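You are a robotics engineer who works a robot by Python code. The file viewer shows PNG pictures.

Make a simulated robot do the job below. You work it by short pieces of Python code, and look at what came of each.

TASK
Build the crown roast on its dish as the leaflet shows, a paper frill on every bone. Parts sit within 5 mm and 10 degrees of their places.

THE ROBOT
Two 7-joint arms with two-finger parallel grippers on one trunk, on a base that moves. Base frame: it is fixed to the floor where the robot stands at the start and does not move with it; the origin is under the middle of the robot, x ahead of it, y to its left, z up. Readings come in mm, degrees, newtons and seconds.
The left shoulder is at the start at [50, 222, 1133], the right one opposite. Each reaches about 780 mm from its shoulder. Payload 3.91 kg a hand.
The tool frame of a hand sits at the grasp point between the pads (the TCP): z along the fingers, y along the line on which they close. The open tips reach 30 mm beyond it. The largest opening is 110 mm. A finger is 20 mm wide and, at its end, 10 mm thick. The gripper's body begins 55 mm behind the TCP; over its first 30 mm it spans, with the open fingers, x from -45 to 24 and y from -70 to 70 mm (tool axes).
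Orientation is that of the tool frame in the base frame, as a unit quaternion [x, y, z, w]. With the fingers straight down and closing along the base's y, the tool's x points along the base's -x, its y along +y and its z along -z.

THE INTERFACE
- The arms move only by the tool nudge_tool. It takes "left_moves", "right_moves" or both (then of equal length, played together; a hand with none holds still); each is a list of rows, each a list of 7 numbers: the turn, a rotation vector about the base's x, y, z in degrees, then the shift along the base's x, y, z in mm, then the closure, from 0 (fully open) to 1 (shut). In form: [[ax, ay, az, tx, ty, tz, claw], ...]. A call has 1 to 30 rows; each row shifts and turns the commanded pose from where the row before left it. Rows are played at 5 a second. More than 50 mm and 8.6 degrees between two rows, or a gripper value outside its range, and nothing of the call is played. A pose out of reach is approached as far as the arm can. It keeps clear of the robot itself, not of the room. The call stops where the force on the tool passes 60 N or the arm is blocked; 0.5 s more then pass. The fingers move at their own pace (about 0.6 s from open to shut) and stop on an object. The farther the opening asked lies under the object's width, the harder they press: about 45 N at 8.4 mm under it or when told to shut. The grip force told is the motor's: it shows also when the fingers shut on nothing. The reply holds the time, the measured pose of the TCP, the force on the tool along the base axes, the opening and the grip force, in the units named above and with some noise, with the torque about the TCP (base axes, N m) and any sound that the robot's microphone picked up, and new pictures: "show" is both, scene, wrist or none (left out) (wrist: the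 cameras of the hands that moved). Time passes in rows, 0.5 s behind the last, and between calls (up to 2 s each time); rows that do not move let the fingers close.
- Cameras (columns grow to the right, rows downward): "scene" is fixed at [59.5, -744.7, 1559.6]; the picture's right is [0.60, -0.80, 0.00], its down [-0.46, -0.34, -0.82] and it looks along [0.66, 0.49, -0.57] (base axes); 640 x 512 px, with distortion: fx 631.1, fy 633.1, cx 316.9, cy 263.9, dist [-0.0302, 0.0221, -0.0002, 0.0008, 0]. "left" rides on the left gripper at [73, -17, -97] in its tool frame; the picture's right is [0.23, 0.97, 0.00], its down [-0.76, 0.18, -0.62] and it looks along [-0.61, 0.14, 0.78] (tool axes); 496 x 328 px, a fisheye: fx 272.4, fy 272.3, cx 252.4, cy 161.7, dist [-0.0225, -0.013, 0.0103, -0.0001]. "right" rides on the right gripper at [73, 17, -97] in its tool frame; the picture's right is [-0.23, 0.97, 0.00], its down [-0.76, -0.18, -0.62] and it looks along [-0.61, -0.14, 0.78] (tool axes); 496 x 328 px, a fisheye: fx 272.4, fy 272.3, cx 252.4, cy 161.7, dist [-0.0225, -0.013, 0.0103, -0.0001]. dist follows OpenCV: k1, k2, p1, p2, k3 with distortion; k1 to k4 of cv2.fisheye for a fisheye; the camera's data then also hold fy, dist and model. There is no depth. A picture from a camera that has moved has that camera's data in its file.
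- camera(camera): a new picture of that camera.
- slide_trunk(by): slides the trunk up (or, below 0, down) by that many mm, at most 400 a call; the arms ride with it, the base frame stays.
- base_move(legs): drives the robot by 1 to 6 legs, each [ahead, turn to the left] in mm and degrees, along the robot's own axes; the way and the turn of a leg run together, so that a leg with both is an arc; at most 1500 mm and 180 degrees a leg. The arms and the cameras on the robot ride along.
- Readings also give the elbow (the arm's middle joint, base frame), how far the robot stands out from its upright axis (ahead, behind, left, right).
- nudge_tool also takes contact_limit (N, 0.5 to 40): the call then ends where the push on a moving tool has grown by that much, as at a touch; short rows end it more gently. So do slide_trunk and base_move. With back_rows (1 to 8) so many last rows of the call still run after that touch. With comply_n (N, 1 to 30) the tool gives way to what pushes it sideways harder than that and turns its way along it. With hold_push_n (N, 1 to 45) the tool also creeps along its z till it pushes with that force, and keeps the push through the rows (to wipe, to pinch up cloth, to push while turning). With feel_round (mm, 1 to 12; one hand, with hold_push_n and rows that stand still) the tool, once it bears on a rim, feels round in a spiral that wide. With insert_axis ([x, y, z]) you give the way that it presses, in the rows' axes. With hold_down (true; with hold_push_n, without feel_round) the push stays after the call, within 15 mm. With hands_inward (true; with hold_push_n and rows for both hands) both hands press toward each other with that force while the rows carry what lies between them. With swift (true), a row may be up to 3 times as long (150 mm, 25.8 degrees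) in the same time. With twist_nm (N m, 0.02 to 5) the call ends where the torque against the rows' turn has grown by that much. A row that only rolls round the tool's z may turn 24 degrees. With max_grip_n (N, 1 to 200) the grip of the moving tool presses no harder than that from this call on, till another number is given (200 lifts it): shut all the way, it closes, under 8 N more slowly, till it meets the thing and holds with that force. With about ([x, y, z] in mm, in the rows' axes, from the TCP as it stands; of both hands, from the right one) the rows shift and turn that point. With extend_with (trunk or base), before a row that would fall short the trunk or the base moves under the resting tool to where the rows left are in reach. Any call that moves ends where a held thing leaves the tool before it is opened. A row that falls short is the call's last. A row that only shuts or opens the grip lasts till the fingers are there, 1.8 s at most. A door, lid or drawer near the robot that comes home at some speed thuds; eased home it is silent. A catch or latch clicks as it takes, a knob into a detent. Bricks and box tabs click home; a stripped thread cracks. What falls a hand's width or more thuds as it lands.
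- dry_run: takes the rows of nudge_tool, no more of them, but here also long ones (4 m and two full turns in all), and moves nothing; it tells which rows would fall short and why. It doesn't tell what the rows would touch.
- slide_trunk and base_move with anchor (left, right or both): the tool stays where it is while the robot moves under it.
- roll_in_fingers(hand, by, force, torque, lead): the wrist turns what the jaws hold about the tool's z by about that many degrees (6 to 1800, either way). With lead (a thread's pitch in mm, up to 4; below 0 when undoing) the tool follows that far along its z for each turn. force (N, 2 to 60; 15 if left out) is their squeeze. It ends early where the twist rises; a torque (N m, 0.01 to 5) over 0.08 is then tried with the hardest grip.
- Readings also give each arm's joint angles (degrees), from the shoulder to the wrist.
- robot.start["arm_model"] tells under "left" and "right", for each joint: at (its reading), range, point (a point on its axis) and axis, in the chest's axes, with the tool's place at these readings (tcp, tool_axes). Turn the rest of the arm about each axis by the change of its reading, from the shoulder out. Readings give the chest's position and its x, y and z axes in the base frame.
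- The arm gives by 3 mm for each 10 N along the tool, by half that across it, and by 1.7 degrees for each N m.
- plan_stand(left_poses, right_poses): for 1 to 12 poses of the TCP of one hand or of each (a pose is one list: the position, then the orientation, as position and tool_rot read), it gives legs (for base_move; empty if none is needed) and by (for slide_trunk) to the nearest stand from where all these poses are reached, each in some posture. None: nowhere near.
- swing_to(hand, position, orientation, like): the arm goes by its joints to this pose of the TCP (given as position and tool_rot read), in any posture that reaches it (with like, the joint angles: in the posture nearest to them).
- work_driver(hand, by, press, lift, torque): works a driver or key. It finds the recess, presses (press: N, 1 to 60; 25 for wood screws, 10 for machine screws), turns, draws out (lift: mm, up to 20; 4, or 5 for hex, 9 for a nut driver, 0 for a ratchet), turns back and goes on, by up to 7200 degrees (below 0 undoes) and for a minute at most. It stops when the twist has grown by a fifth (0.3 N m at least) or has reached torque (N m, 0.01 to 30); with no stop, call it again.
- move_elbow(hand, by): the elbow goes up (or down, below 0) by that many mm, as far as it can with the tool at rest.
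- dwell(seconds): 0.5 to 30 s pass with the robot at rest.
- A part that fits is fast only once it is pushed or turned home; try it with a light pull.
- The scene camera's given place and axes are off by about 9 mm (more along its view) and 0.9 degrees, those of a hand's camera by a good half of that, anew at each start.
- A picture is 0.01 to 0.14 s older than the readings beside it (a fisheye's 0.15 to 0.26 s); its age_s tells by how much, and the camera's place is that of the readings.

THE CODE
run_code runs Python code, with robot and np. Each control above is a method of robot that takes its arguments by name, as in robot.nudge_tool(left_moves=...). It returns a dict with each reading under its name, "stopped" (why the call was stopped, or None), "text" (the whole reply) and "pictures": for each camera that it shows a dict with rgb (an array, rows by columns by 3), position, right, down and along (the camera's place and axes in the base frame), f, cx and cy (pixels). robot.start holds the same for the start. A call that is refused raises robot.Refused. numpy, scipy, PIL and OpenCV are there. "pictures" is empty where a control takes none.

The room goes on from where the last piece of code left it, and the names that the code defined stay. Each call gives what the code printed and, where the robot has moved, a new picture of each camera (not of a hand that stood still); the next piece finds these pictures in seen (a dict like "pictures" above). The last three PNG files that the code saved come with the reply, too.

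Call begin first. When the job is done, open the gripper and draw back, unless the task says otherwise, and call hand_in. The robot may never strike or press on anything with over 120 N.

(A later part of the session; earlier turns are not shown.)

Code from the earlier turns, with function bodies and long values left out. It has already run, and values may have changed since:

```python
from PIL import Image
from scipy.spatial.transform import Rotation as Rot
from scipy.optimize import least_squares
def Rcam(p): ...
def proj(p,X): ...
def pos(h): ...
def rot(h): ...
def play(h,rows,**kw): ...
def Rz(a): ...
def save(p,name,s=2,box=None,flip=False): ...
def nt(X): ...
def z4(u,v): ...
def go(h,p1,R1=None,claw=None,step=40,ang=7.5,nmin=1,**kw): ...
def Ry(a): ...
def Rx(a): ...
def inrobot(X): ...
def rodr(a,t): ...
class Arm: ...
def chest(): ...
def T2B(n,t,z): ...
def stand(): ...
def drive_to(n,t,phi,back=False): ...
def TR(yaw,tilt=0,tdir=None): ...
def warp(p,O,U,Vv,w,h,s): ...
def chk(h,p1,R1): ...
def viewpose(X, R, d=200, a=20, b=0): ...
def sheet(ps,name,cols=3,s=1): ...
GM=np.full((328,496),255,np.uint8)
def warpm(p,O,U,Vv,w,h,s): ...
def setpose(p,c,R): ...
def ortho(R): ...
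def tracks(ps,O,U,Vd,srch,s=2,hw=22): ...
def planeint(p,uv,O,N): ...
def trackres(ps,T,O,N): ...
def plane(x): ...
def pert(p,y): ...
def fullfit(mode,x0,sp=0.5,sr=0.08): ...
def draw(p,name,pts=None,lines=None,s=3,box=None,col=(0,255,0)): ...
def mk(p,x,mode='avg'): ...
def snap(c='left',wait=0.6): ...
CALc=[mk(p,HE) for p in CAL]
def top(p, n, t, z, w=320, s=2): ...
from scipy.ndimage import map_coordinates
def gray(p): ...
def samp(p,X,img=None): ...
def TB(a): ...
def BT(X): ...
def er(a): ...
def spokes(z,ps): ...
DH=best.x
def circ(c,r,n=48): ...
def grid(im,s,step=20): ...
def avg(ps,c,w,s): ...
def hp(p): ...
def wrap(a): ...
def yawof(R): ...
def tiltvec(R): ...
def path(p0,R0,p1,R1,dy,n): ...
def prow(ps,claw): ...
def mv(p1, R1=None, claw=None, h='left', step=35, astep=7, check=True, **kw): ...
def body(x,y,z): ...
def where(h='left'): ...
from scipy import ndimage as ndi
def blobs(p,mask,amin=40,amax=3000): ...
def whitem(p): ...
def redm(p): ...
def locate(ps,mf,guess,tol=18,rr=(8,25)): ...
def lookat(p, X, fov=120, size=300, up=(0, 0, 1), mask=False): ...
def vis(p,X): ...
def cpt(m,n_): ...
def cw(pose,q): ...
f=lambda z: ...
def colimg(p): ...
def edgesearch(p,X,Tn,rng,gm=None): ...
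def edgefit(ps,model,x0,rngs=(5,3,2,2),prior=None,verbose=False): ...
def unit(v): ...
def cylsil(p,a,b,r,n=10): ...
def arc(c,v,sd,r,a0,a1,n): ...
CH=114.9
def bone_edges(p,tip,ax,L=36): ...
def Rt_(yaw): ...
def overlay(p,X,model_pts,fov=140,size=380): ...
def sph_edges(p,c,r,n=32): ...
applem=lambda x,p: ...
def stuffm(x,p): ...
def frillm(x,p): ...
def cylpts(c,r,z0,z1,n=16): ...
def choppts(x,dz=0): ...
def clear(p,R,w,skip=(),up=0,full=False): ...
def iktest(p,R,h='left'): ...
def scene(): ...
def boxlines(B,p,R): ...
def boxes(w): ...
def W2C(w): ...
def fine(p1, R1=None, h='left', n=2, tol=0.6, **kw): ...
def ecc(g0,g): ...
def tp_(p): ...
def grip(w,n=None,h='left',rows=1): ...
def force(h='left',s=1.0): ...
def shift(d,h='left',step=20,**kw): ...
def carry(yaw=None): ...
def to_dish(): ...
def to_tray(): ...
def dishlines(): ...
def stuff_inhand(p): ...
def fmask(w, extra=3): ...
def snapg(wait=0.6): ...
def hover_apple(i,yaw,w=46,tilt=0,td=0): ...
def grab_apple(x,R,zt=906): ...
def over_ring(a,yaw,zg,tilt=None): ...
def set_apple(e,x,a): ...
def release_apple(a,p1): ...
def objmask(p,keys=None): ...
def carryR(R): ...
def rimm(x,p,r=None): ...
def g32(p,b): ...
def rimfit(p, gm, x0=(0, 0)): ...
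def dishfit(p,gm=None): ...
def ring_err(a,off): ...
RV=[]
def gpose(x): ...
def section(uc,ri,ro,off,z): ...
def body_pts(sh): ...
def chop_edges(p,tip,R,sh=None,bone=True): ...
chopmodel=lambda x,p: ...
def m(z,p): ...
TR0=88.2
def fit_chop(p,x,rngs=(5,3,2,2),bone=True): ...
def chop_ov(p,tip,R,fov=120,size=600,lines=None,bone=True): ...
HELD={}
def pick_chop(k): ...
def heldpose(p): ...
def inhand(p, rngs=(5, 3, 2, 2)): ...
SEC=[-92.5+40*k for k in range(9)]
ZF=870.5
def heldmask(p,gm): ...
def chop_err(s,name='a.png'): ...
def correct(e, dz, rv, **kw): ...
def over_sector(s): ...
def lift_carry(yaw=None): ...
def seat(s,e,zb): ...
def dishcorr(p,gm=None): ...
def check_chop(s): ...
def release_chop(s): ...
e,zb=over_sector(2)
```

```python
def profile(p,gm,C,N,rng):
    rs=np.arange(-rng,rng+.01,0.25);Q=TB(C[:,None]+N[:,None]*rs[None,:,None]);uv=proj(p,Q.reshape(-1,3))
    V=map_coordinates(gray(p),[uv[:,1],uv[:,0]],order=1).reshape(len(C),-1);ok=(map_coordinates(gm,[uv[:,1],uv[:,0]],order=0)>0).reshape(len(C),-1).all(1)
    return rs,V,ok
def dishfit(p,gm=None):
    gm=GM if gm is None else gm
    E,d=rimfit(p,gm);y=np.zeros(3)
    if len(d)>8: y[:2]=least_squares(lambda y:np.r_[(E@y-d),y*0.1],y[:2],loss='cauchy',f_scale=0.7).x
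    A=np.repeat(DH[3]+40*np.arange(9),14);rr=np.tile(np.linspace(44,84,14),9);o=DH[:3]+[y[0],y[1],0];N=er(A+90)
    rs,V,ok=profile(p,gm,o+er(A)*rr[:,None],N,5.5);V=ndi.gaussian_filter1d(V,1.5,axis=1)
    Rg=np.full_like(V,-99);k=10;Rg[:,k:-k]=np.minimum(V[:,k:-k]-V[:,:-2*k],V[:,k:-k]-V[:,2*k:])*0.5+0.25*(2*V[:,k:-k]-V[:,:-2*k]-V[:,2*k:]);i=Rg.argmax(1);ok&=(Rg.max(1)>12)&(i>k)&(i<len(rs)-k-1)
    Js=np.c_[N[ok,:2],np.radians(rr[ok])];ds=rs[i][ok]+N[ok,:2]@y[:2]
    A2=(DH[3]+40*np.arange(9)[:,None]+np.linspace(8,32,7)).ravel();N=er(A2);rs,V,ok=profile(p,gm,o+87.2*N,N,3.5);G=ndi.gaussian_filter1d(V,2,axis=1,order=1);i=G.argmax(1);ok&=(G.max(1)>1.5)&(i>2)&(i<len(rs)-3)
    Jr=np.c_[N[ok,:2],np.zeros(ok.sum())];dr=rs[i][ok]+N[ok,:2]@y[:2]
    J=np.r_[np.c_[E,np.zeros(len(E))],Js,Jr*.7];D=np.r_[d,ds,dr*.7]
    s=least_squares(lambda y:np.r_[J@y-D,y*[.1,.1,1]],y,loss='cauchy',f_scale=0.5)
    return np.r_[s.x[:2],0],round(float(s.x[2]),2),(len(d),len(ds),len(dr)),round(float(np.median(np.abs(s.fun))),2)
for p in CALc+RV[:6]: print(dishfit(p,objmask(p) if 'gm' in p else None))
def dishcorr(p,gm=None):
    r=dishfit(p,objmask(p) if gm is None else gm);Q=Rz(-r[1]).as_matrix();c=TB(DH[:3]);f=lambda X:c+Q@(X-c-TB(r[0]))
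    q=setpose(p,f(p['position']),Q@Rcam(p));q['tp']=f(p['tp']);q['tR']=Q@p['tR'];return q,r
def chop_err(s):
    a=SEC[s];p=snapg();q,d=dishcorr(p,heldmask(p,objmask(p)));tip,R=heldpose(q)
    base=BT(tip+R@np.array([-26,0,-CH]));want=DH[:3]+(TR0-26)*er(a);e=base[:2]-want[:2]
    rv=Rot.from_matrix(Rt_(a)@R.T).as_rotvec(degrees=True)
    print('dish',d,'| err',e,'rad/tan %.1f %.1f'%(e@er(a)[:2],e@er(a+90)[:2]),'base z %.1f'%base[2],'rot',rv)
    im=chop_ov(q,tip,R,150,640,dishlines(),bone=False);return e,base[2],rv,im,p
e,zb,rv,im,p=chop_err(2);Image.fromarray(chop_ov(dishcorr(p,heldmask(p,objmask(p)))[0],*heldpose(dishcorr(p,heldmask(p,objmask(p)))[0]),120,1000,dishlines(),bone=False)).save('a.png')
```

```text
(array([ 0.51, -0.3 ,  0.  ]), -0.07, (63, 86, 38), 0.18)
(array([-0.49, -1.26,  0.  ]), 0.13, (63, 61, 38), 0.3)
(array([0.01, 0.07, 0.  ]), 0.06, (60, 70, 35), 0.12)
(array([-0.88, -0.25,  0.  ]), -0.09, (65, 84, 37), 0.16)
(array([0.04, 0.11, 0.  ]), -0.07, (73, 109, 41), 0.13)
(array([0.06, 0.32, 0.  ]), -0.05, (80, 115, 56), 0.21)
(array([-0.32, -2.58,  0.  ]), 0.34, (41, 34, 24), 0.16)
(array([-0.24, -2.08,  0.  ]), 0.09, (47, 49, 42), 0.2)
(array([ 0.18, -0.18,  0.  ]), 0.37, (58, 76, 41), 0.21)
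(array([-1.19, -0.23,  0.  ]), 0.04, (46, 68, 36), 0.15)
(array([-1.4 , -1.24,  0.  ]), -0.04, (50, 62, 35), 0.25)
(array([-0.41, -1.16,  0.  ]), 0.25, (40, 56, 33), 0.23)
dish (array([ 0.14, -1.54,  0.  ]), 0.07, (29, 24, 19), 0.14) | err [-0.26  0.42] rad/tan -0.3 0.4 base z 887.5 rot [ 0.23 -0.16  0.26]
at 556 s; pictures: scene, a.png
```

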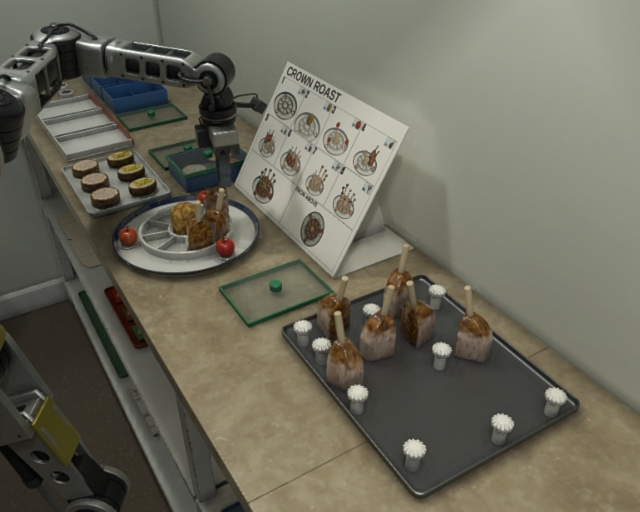

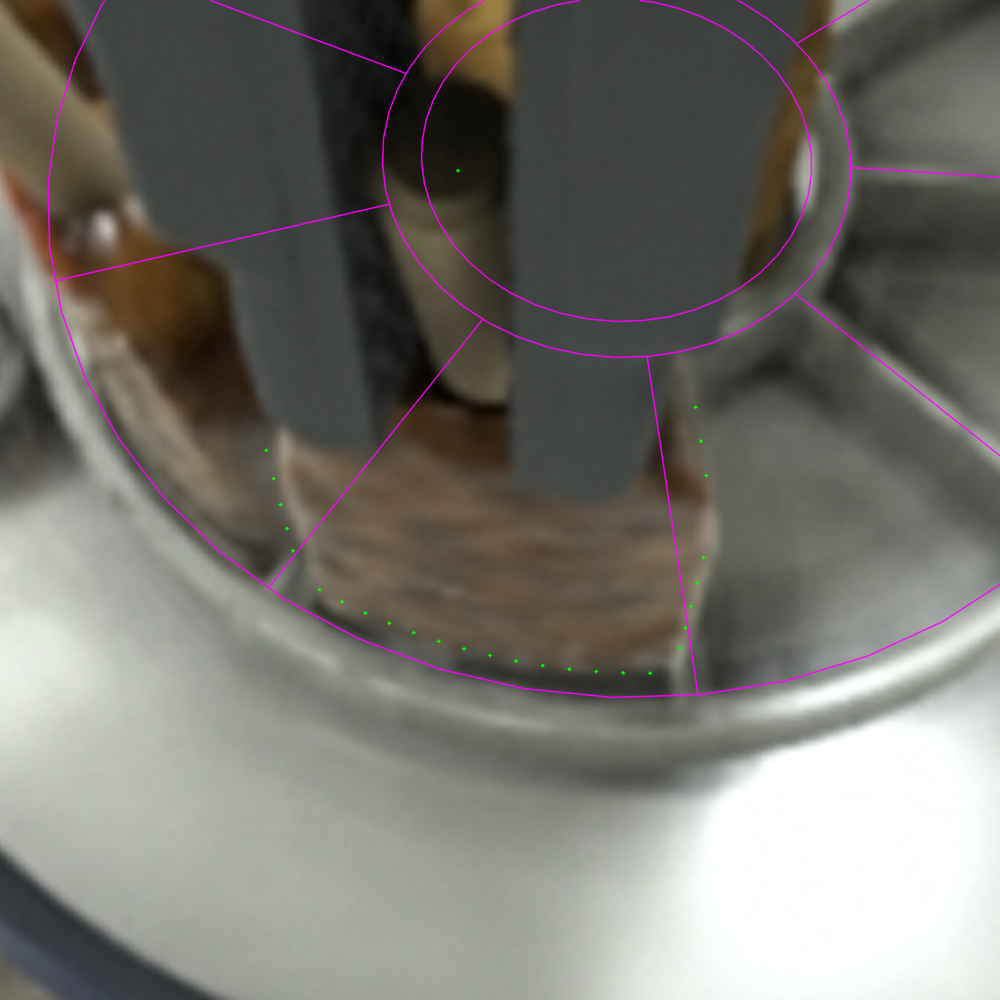

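```python
piv=np.array([0,0,12.]);Q=Rot.from_rotvec([-0.18,-0.07,3.48],degrees=True).as_matrix()
HELD['t']=piv+Q.T@(HELD['t']-[0,0.34,0]-piv);HELD['R']=Q.T@HELD['R']
e,zb,rv,im,p=chop_err(2);correct(e,0,rv);e,zb,rv,im,p=chop_err(2)
q=dishcorr(p,heldmask(p,objmask(p)))[0];Image.fromarray(chop_ov(q,*heldpose(q),120,900,dishlines(),bone=False)).save('a.png')
def over_sector(s):
    a=SEC[s];Rtool=Rot.from_matrix(Rt_(a)@HELD['R'].T);tip=TB(DH[:3]*[1,1,0]+TR0*er(a)+[0,0,ZF+CH]);g=tip-Rtool.apply(HELD['t'])
    mv(g+[0,0,130],Rtool);mv(g+[0,0,75],Rtool);ims=[]
    e,zb,rv,im,p=chop_err(s);ims.append(im);r=correct(e,896-zb,rv,step=10,contact_limit=2.5)
    e,zb,rv,im,p=chop_err(s);ims.append(im)
    if not r['stopped']:
        r=correct(e,888-zb,rv*(np.linalg.norm(rv)>0.4),step=4,contact_limit=2.5);e,zb,rv,im,p=chop_err(s);ims.append(im)
    sheet(ims,'a.png',3);where();return e,zb
if seat(2,e,zb): release_chop(2)
```

```text
dish (array([ 0.11, -1.5 ,  0.  ]), 0.08, (29, 24, 19), 0.15) | err [-0.26 -0.3 ] rad/tan -0.2 -0.3 base z 887.5 rot [ 0.11  0.01 -3.21]
dish (array([ 0.37, -1.96,  0.  ]), 0.14, (29, 26, 19), 0.13) | err [-0.97  0.42] rad/tan -1.0 0.2 base z 887.5 rot [-0.49  0.06 -0.16]
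STOPPED: stopped in row 5 (left hand): the force on the tool changed by as much as was asked; the commanded pose now lies on the row's line, as far along as the tool got
dish (array([ 0.54, -1.18,  0.  ]), -0.18, (30, 25, 17), 0.16) | err [0.94 0.79] rad/tan 0.7 1.0 base z 880.8 rot [-0.53  0.11 -0.45]
Traceback (most recent call last):
  File "code69", line 14, in <module>
    if seat(2,e,zb): release_chop(2)
       ~~~~^^^^^^^^
  File "code63", line 5, in seat
    if r['stopped']: Image.fromarray(im0).save('b.png');raise RuntimeError('early touch')
                                                        ^^^^^^^^^^^^^^^^^^^^^^^^^^^^^^^^^
RuntimeError: early touch
at 560 s; pictures: scene, left, a.png, b.png
```

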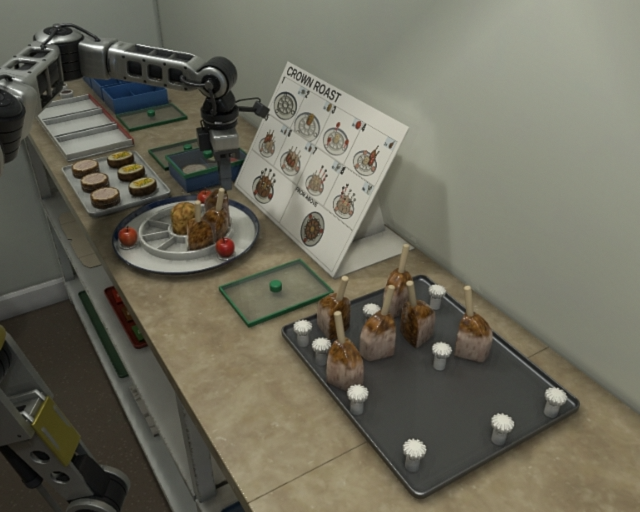

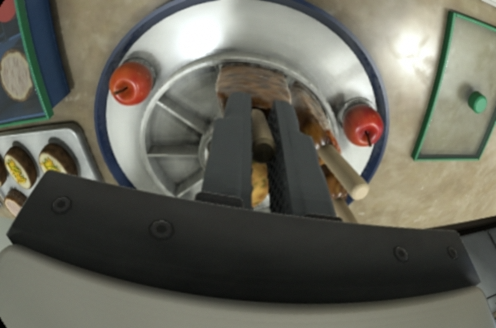

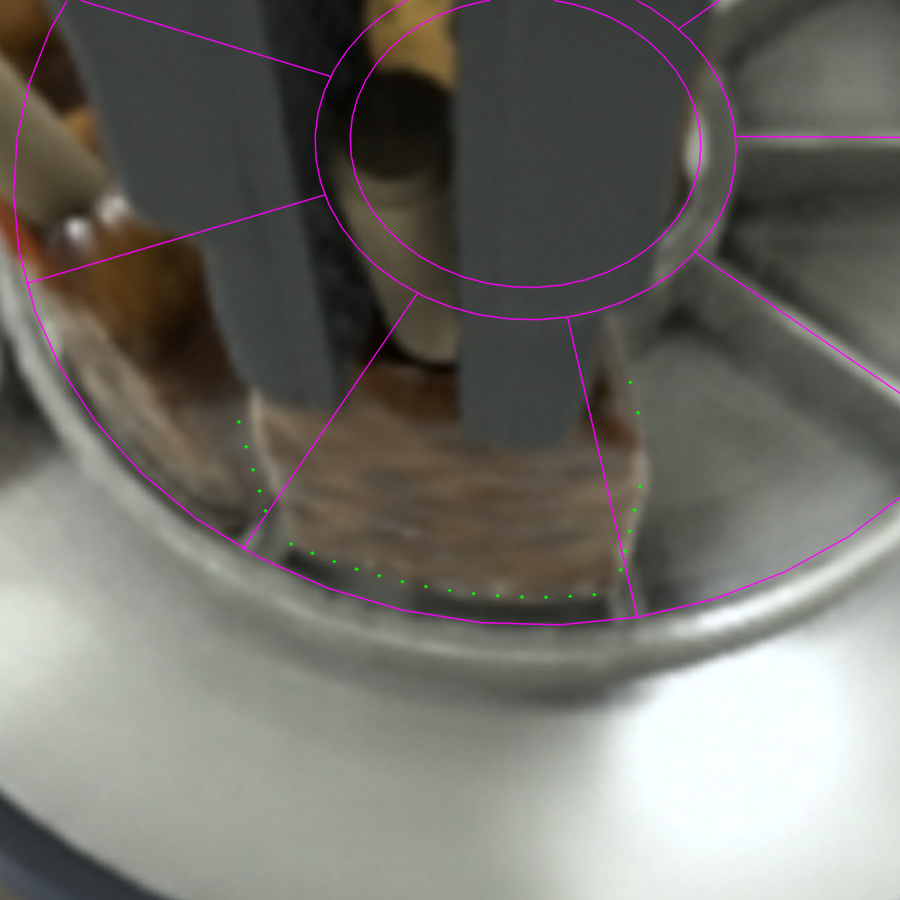

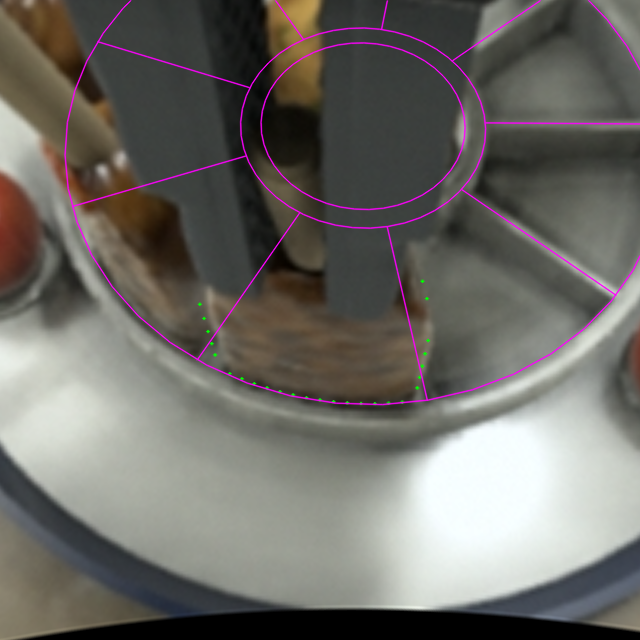

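```python
print(force(s=2));shift((-0.9,-0.8,0));print(force(s=2));e,zb,rv,im,p=chop_err(2)
r=shift((0,0,866-zb),step=1,contact_limit=3);print(force());e,zb,rv,im2,p=chop_err(2);HELD['im']=[im2];sheet([im,im2],'a.png',2)
```

```text
[-0.47 -0.72 -1.4 ]
[ 0.09 -0.5  -0.7 ]
dish (array([ 0.64, -1.36,  0.  ]), -0.57, (30, 28, 17), 0.24) | err [0.73 0.56] rad/tan 0.6 0.7 base z 880.8 rot [-0.49  0.1  -0.74]
STOPPED: stopped in row 13 (left hand): the force on the tool changed by as much as was asked; the commanded pose now lies on the row's line, as far along as the tool got
[-0.04  0.09 -0.3 ]
dish (array([ 0.67, -0.83,  0.  ]), -0.73, (29, 26, 15), 0.25) | err [0.54 0.69] rad/tan 0.4 0.8 base z 869.4 rot [-0.52  0.15 -0.88]
at 570 s; pictures: scene, left, a.png
```

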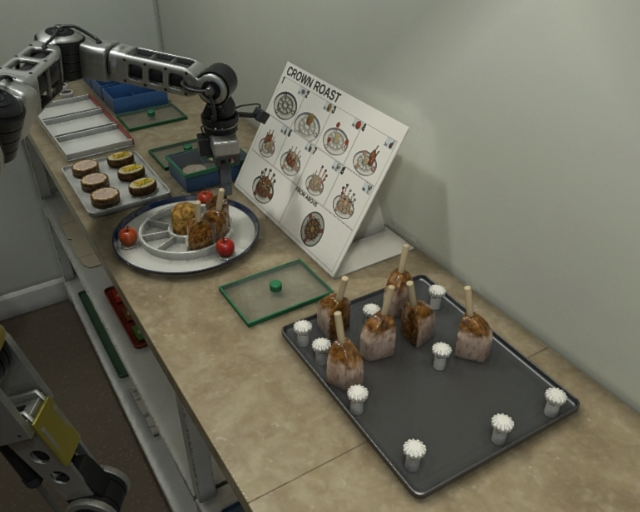

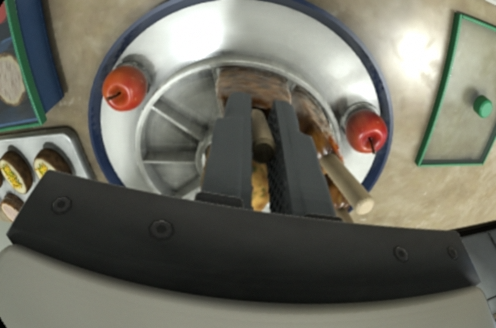

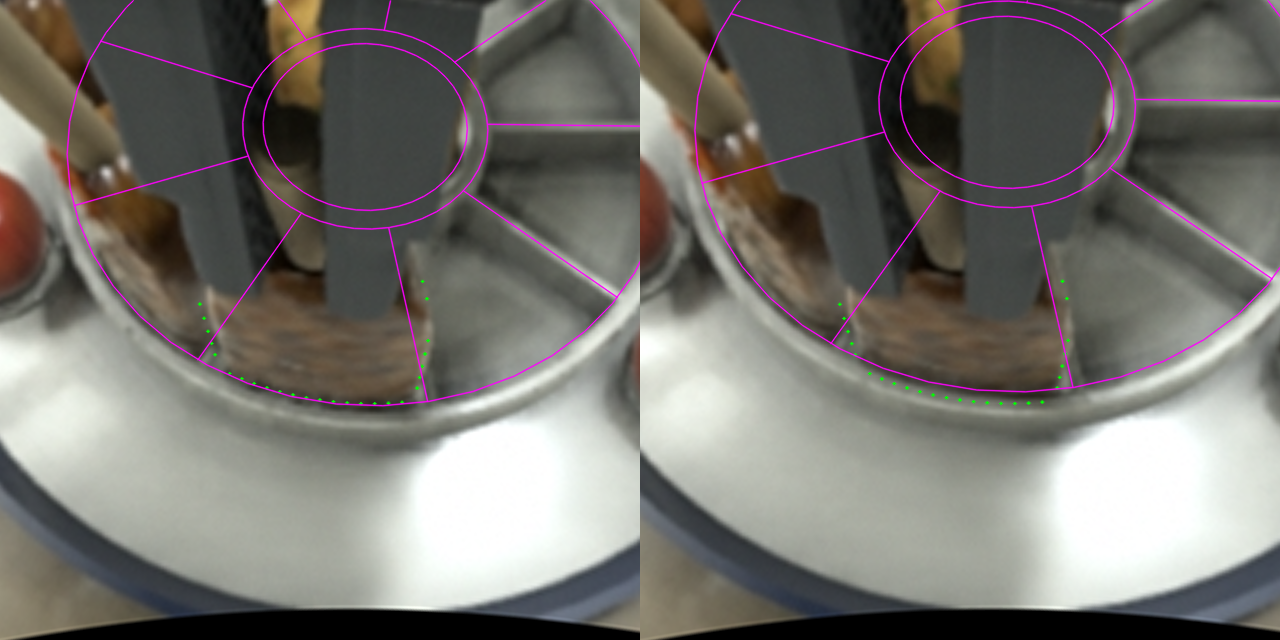

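```python
release_chop(2)
def fetch(k,s):
    carry(150);to_tray();pick_chop(k);Image.open('a.png').save('c.png');lift_carry(120);to_dish();return over_sector(s)
e,zb=fetch('E',3)
```

```text
placed 2 tip rad/tan 1.5 2.1 yaw 1.7 (47, 0.39)
legs [[0.0, -55.66914456652697], [343.919570904109, 0.0], [0.0, 30.660075343652693]] stand [ 193.25 -187.59  -60.52]
clear [('C', (37.4, 3)), ('f1', (40.5, 0)), ('A', (53.2, 5))]
seen [711.86 -90.78  93.63] [ 0.16 -0.7  -1.87] (68, 0.4)
again [711.47 -91.15  93.97] (61, 0.43) [ -1.08  -0.82 -15.7 ] 0.37227055387029395
at grip [711.59 -88.98  92.95] (58, 0.43) [ 1.88 -0.33 -1.5 ]
left [711.59 -94.5  988.2 ] yaw -86.0 tilt 0.2 w 10.0 gf 25.7 F [0.5, -0.5, -1.7] q [67.7, 127.0, -84.2, 126.0, -86.4, 72.3, 153.7]
in hand change [ 0.16 -0.36 -0.73 -0.4 ] (24, 0.47)
legs [[0.0, -29.662551778682342], [-338.1222129179994, 0.0], [0.0, 55.15358158112974]] stand [192.8  147.65 -34.74]
dish (array([-0.28, -0.33,  0.  ]), 0.14, (51, 33, 26), 0.19) | err [-0.24  0.73] rad/tan 0.1 0.8 base z 947.5 rot [-0.11  0.05  0.52]
dish (array([ 0.46, -0.3 ,  0.  ]), -0.0, (51, 32, 22), 0.16) | err [-0.49  0.7 ] rad/tan -0.1 0.8 base z 896.2 rot [ 0.17 -0.32 -0.22]
dish (array([ 1.5 , -1.11,  0.  ]), -0.38, (50, 28, 19), 0.27) | err [ 0.07 -0.29] rad/tan -0.1 -0.3 base z 886.8 rot [-0.1   0.2  -0.53]
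left [742.28 430.68 995.5 ] yaw -152.0 tilt 0.3 w 10.0 gf 25.4 F [-0.2, 0.1, -1.1] q [68.5, 103.7, -75.9, 101.7, -86.8, 81.9, 61.2]
at 621 s; pictures: scene, right, left, b.png, c.png, a.png
```

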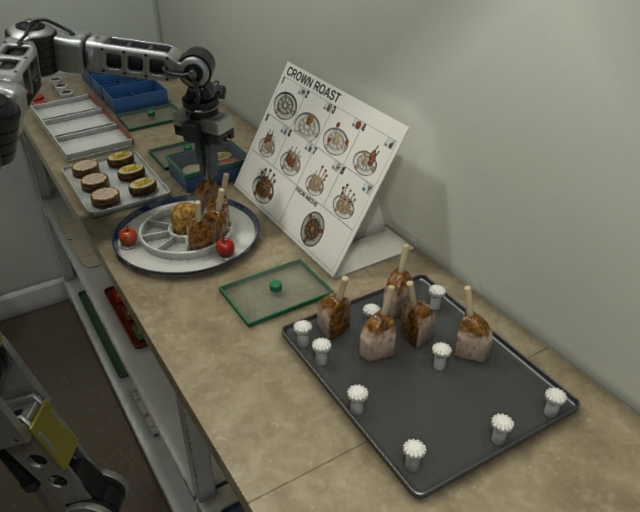

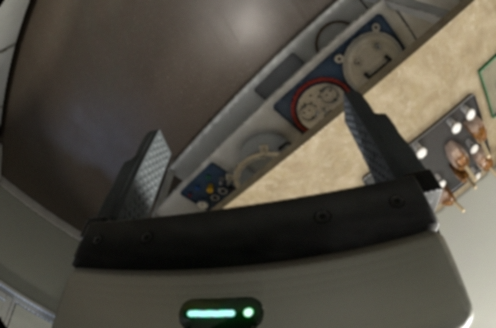

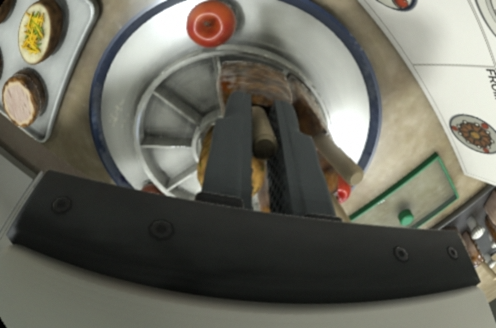

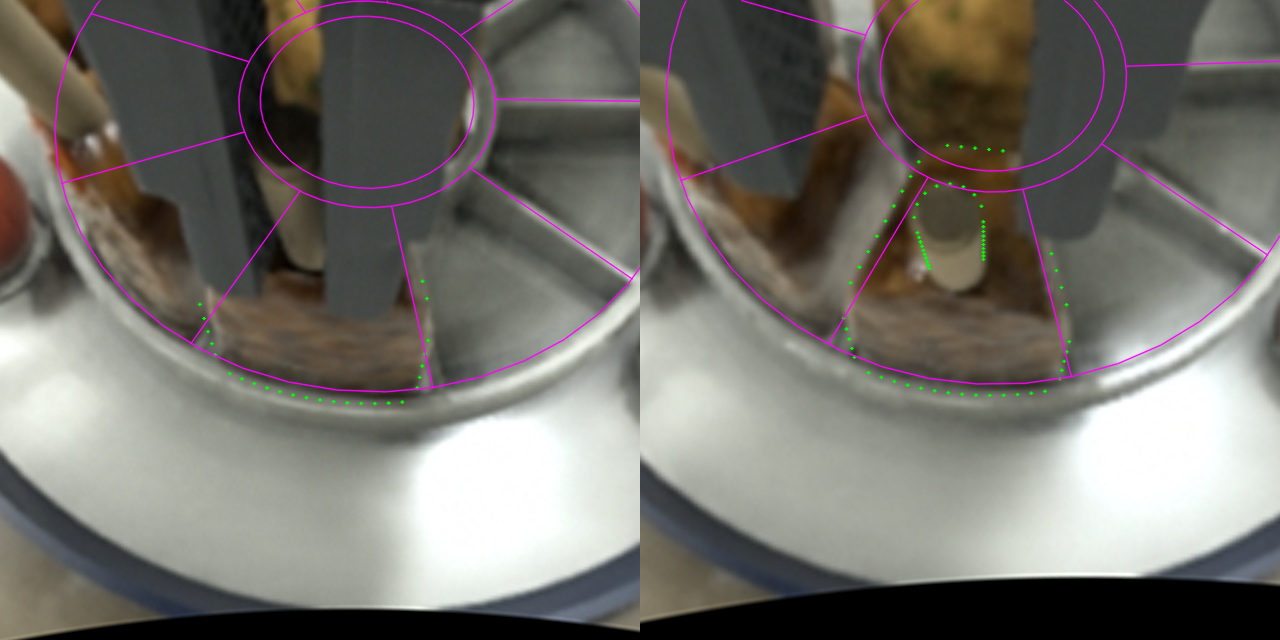

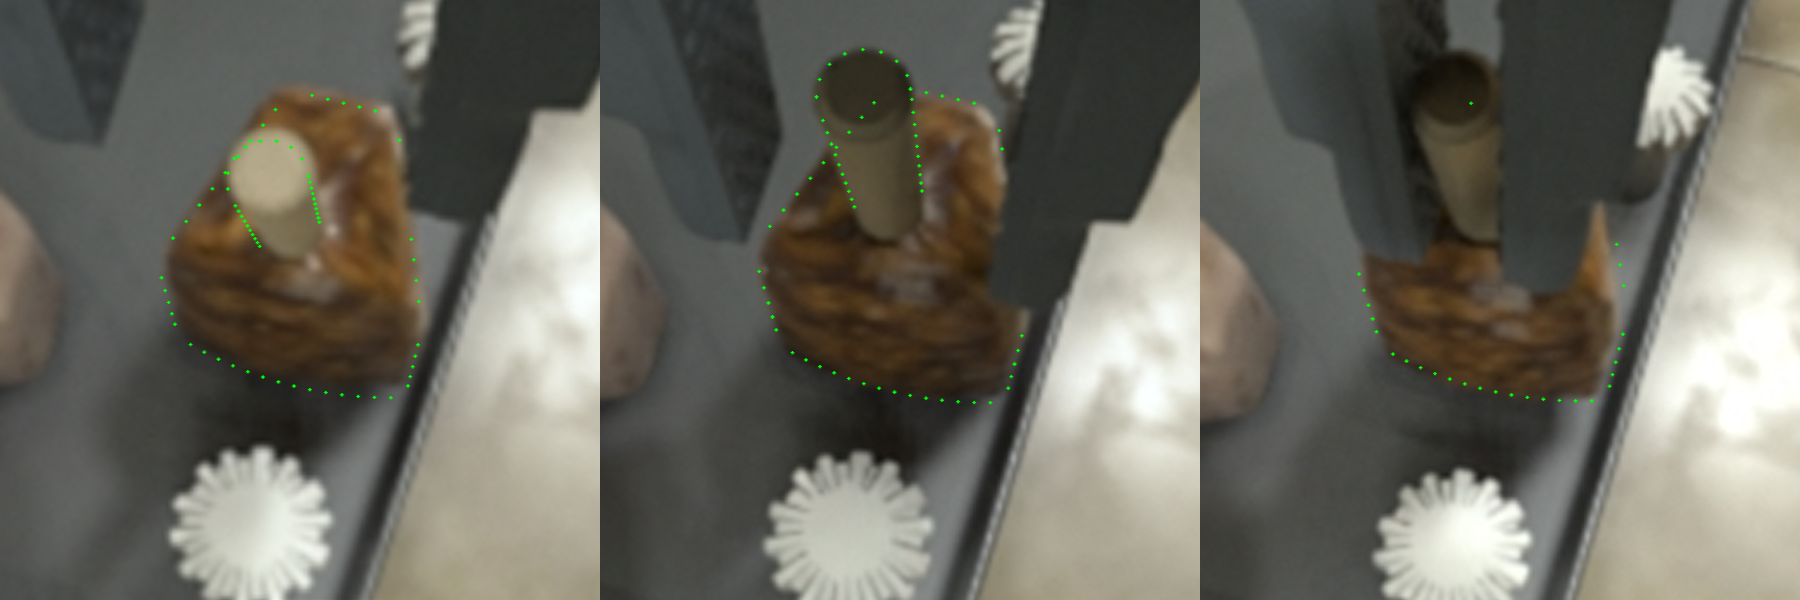

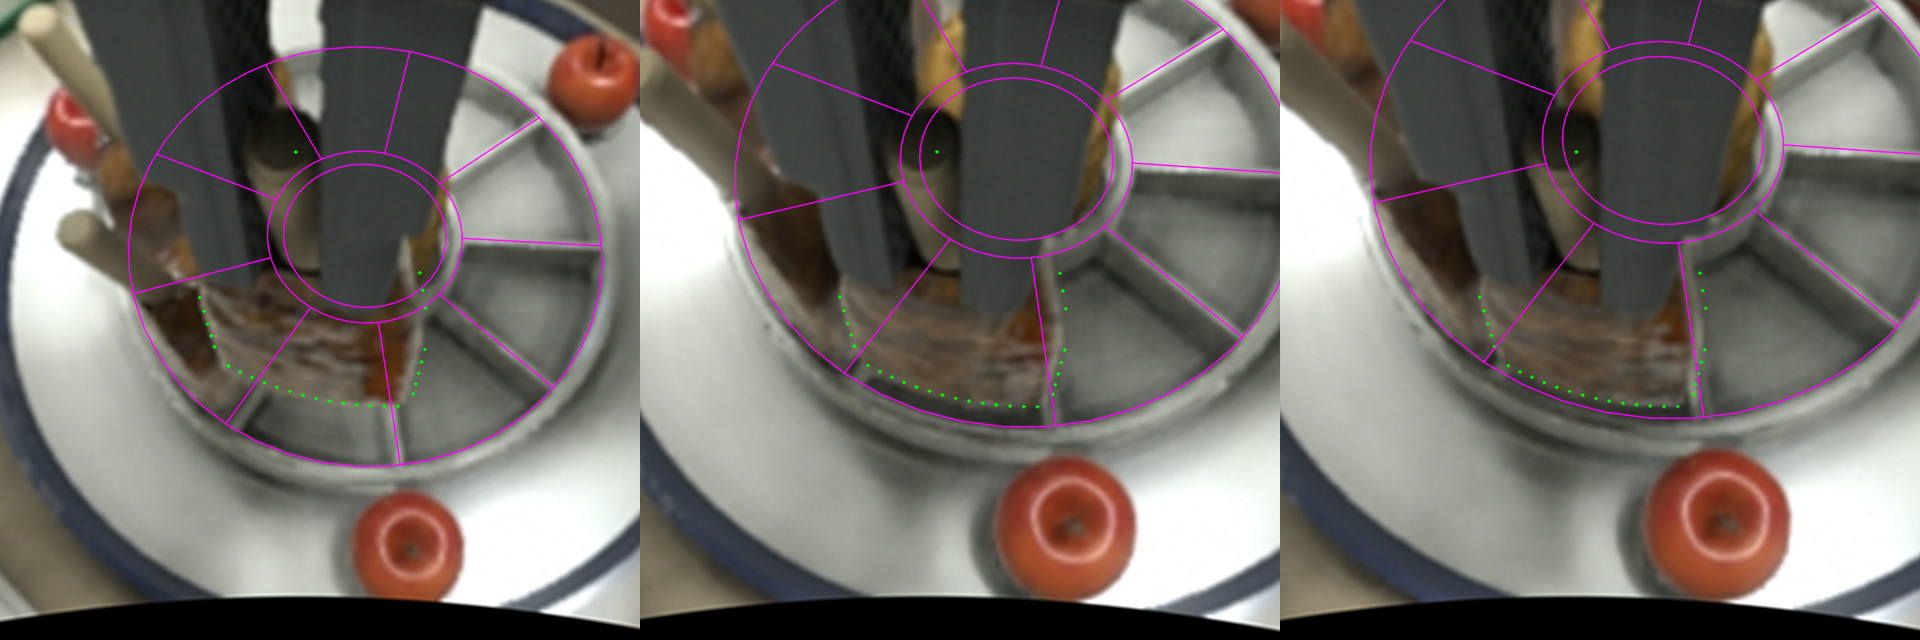

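```python
def seat(s,e,zb):
    if np.linalg.norm(e)>0.8: shift((-e[0],-e[1],0))
    for i in range(3):
        r=shift((0,0,876-zb),step=2,contact_limit=3);e,zb,rv,im0,p=chop_err(s)
        if not r['stopped']: break
        if zb>883 or i==2: Image.fromarray(im0).save('b.png');raise RuntimeError('early touch')
        shift((-e[0],-e[1],0),contact_limit=3)
    if np.linalg.norm(e)>0.9: shift((-e[0]*.8,-e[1]*.8,0),contact_limit=3)
    r=shift((0,0,866-zb),step=1,contact_limit=3);print(force());e,zb,rv,im,p=chop_err(s);HELD['im']=[im0,im];sheet([im0,im],'b.png',2)
    return bool(r['stopped']) and zb<873
assert seat(3,e+0.5*-er(SEC[3]+90)[:2],zb);release_chop(3);e,zb=fetch('A',4)
```

```text
dish (array([-0.5 , -0.73,  0.  ]), -0.45, (49, 24, 17), 0.37) | err [-0.01  0.17] rad/tan 0.1 0.2 base z 876.7 rot [-0.37  0.16 -0.53]
STOPPED: stopped in row 9 (left hand): the force on the tool changed by as much as was asked; the commanded pose now lies on the row's line, as far along as the tool got
[0.04 0.45 0.1 ]
dish (array([ 0.13, -0.78,  0.  ]), -0.5, (49, 26, 16), 0.22) | err [-0.18  0.2 ] rad/tan -0.1 0.3 base z 870.6 rot [-0.13  0.05 -0.6 ]
placed 3 tip rad/tan 0.3 -0.6 yaw 1.4 (49, 0.4)
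legs [[0.0, -54.86867243964031], [337.774938195309, 0.0], [0.0, 29.58309195551618]] stand [ 195.06 -191.72  -59.81]
clear [('f2', (39.0, 0)), ('f0', (43.8, 3)), ('f1', (45.6, 3))]
seen [765.24 -24.06 -77.98] [ -1.85   1.44 -12.65] (60, 0.38)
again [764.91 -24.89 -77.72] (57, 0.44) [  0.09  -1.   -14.38] 0.47726746633338735
at grip [765.81 -25.02 -77.78] (55, 0.44) [-0.27  0.15 -0.82]
left [765.58 -21.49 988.2 ] yaw 102.4 tilt 0.3 w 9.7 gf 26.0 F [-0.4, -0.1, -0.9] q [74.2, 129.1, -89.7, 110.2, -84.4, 75.6, -37.5]
in hand change [-0.14 -0.23 -0.54  0.15] (20, 0.15)
legs [[0.0, -30.044437687186132], [-341.4497381631953, 0.0], [0.0, 54.82801770405786]] stand [188.77 155.85 -33.98]
dish (array([-1.05, -0.28,  0.  ]), 0.03, (42, 36, 27), 0.14) | err [1.42 0.95] rad/tan 1.4 -0.9 base z 944.3 rot [ 0.08 -0.03  0.21]
dish (array([-0.5 , -0.71,  0.  ]), -0.41, (32, 24, 22), 0.27) | err [-0.74 -0.35] rad/tan -0.6 0.5 base z 895.1 rot [-0.32 -0.27 -0.77]
dish (array([-0.29, -0.09,  0.  ]), -0.19, (33, 28, 17), 0.23) | err [ 0.35 -0.32] rad/tan -0.2 -0.4 base z 888.9 rot [ 0.05  0.07 -0.09]
left [699.67 472.63 997.3 ] yaw -113.0 tilt 0.5 w 9.7 gf 25.9 F [0.2, 0.8, -1.5] q [68.9, 111.5, -78.8, 106.7, -85.2, 80.0, 96.4]
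at 673 s; pictures: scene, right, left, b.png, c.png, a.png
```

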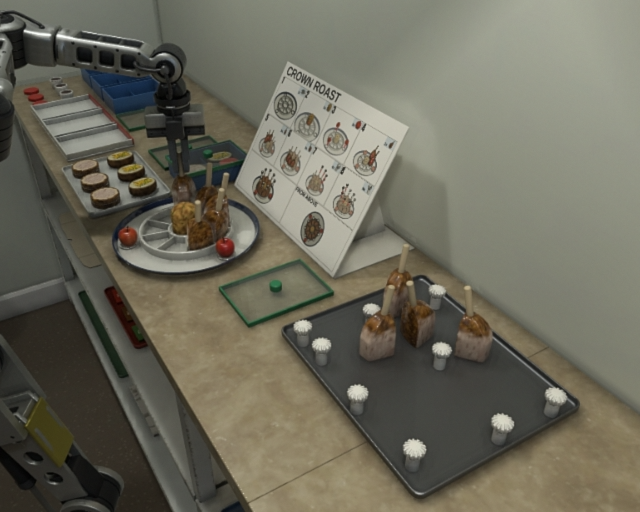

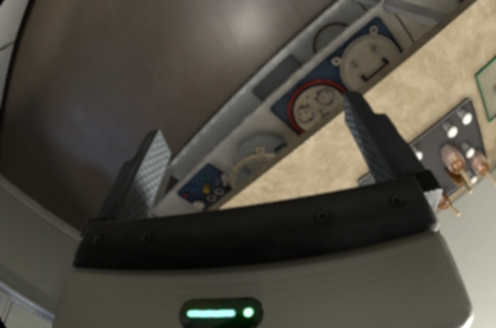

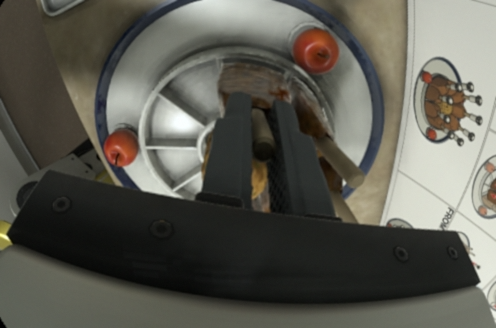

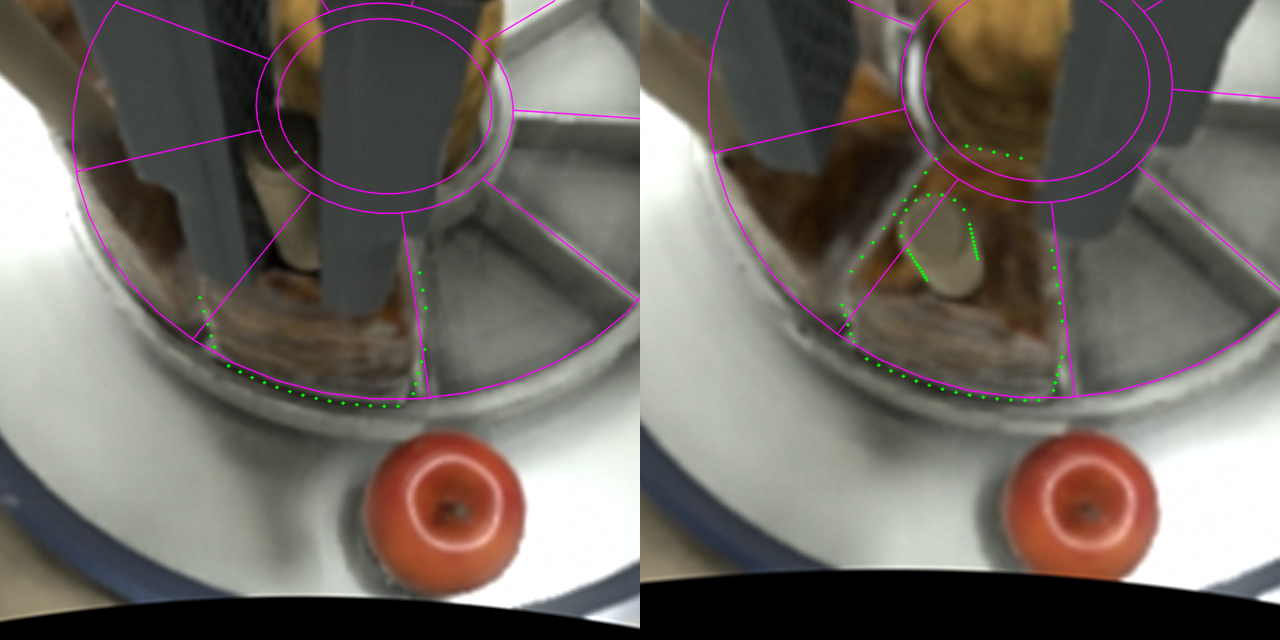

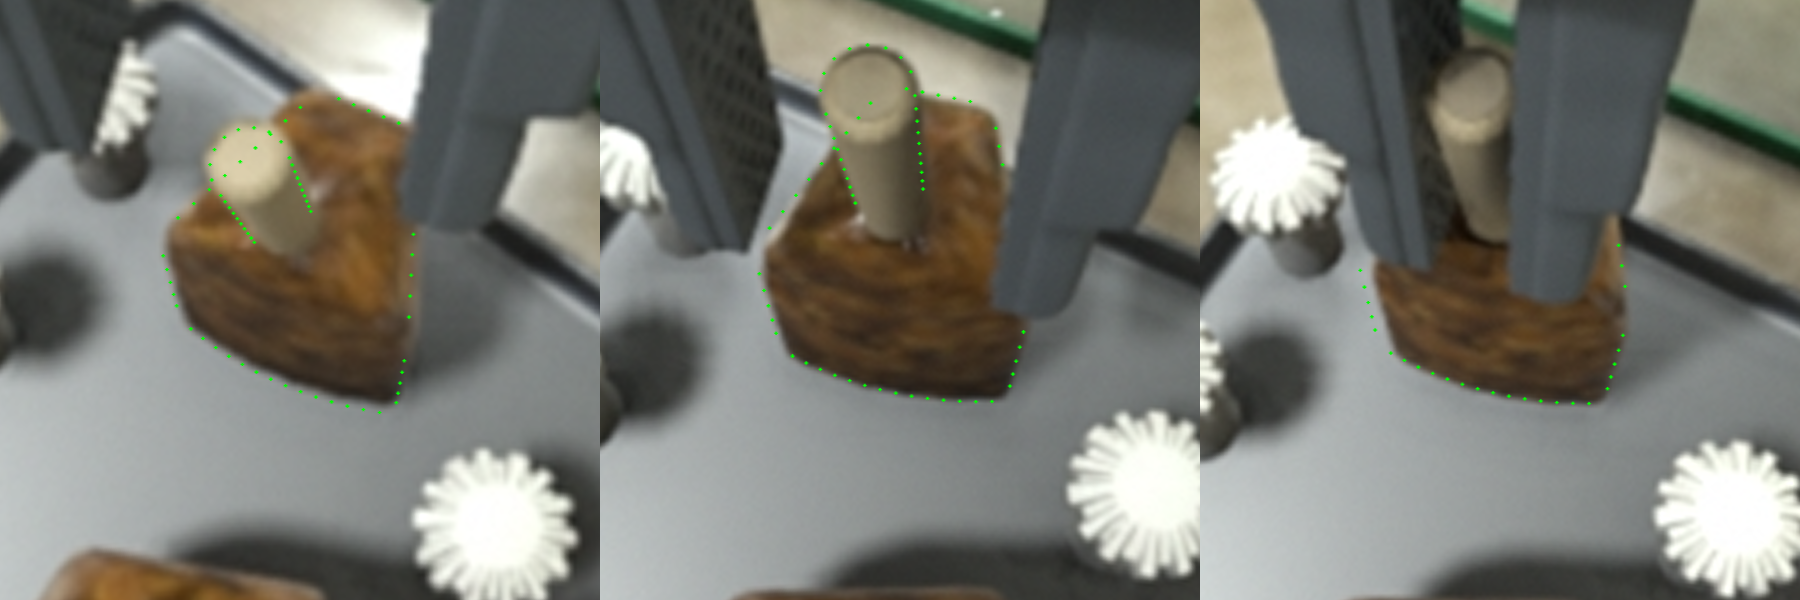

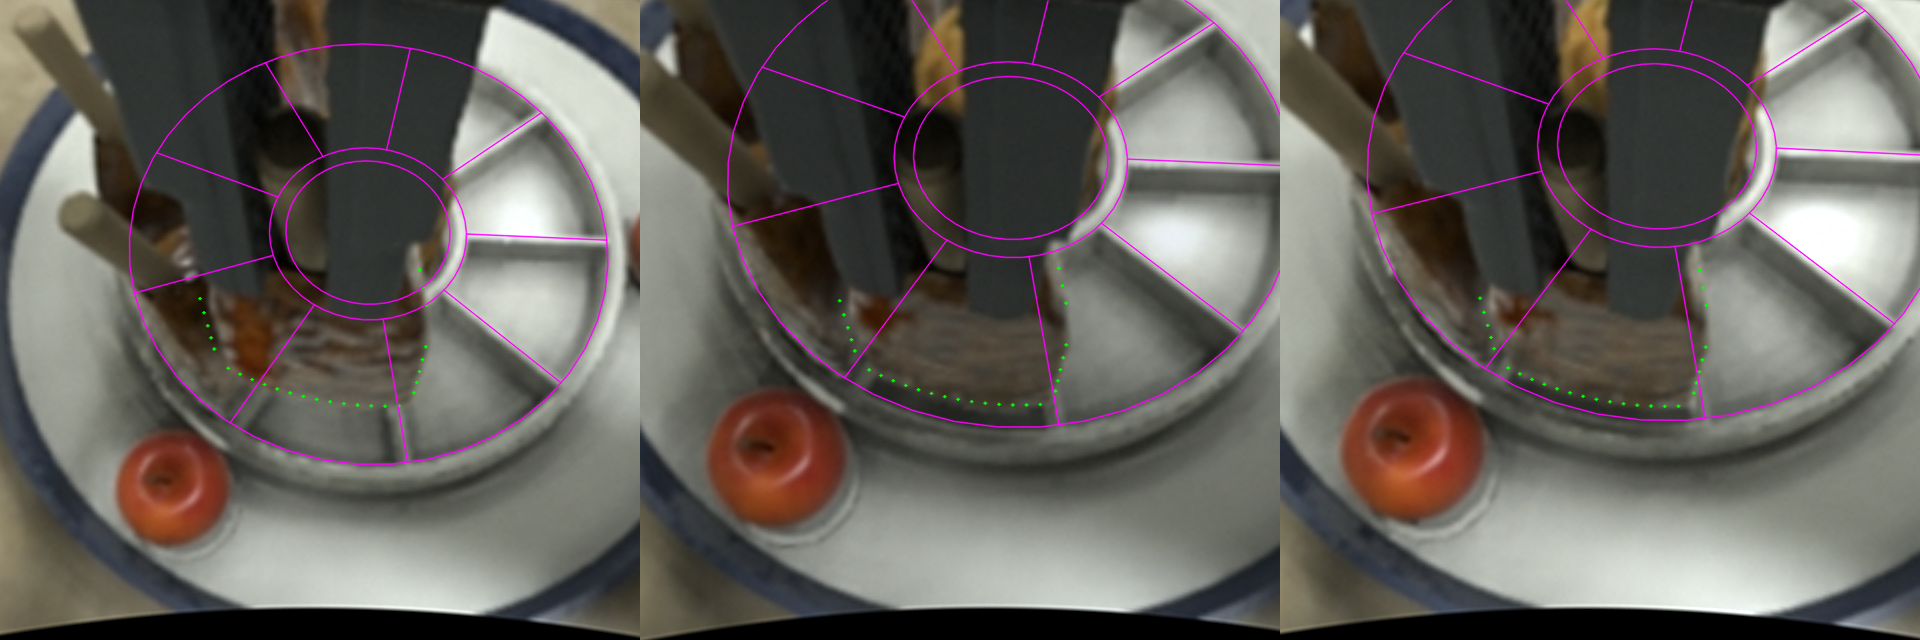

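```python
assert seat(4,e+0.8*er(SEC[4]+90)[:2],zb);release_chop(4);e,zb=fetch('C',5)
```

```text
dish (array([-1.41, -0.12,  0.  ]), -0.39, (34, 27, 14), 0.23) | err [-0.07 -0.39] rad/tan -0.4 -0.1 base z 876.2 rot [-0.03  0.02 -0.12]
STOPPED: stopped in row 9 (left hand): the force on the tool changed by as much as was asked; the commanded pose now lies on the row's line, as far along as the tool got
[-0.17  0.15  1.1 ]
dish (array([-0.78,  0.61,  0.  ]), -1.14, (35, 28, 13), 0.33) | err [-0.32  0.61] rad/tan 0.4 0.5 base z 869.8 rot [-0.01  0.1  -0.95]
placed 4 tip rad/tan 1.1 1.0 yaw -0.1 (42, 0.37)
legs [[0.0, -55.089130558632334], [345.00120514109625, 0.0], [0.0, 29.04075068124041]] stand [ 188.47 -192.98  -60.7 ]
clear [('D', (18.2, 4)), ('f2', (38.4, 0)), ('B', (60.2, 0))]
seen [812.27 -81.55   7.25] [-0.38 -1.   -1.77] (56, 0.43)
again [812.69 -80.19   5.7 ] (57, 0.47) [ -0.91   1.07 -14.49] -1.7700918091525182
at grip [813.1  -80.94   5.99] (57, 0.48) [ 1.45 -0.87 -0.13]
left [807.29 -82.45 988.7 ] yaw -174.4 tilt 0.1 w 10.0 gf 23.3 F [-0.3, -1.0, -0.4] q [62.7, 117.0, -80.9, 100.8, -80.4, 72.7, 49.6]
in hand change [-0.68 -0.4  -0.09  1.1 ] (21, 0.42)
legs [[0.0, -30.24085070149573], [-342.9420230928302, 0.0], [0.0, 55.917437826092225]] stand [191.88 148.37 -34.78]
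dish (array([-1.57, -0.98,  0.  ]), -0.01, (40, 33, 26), 0.19) | err [ 2.64 -0.49] rad/tan -1.3 -2.4 base z 947.2 rot [-0.34  0.24  0.08]
dish (array([-0.63,  0.09,  0.  ]), -0.44, (29, 26, 20), 0.31) | err [-1.   -0.51] rad/tan -0.2 1.1 base z 894.2 rot [-0.12 -0.16 -0.33]
dish (array([-1.56,  1.  ,  0.  ]), -0.19, (30, 26, 19), 0.11) | err [0.32 0.51] rad/tan 0.4 -0.5 base z 888.4 rot [ 0.01 -0.17  0.01]
left [641.57 475.34 997.6 ] yaw -73.0 tilt 0.8 w 10.0 gf 22.9 F [-0.2, 0.5, -1.2] q [73.5, 123.6, -85.0, 118.6, -85.8, 78.6, 136.6]
at 728 s; pictures: scene, right, left, b.png, c.png, a.png
```

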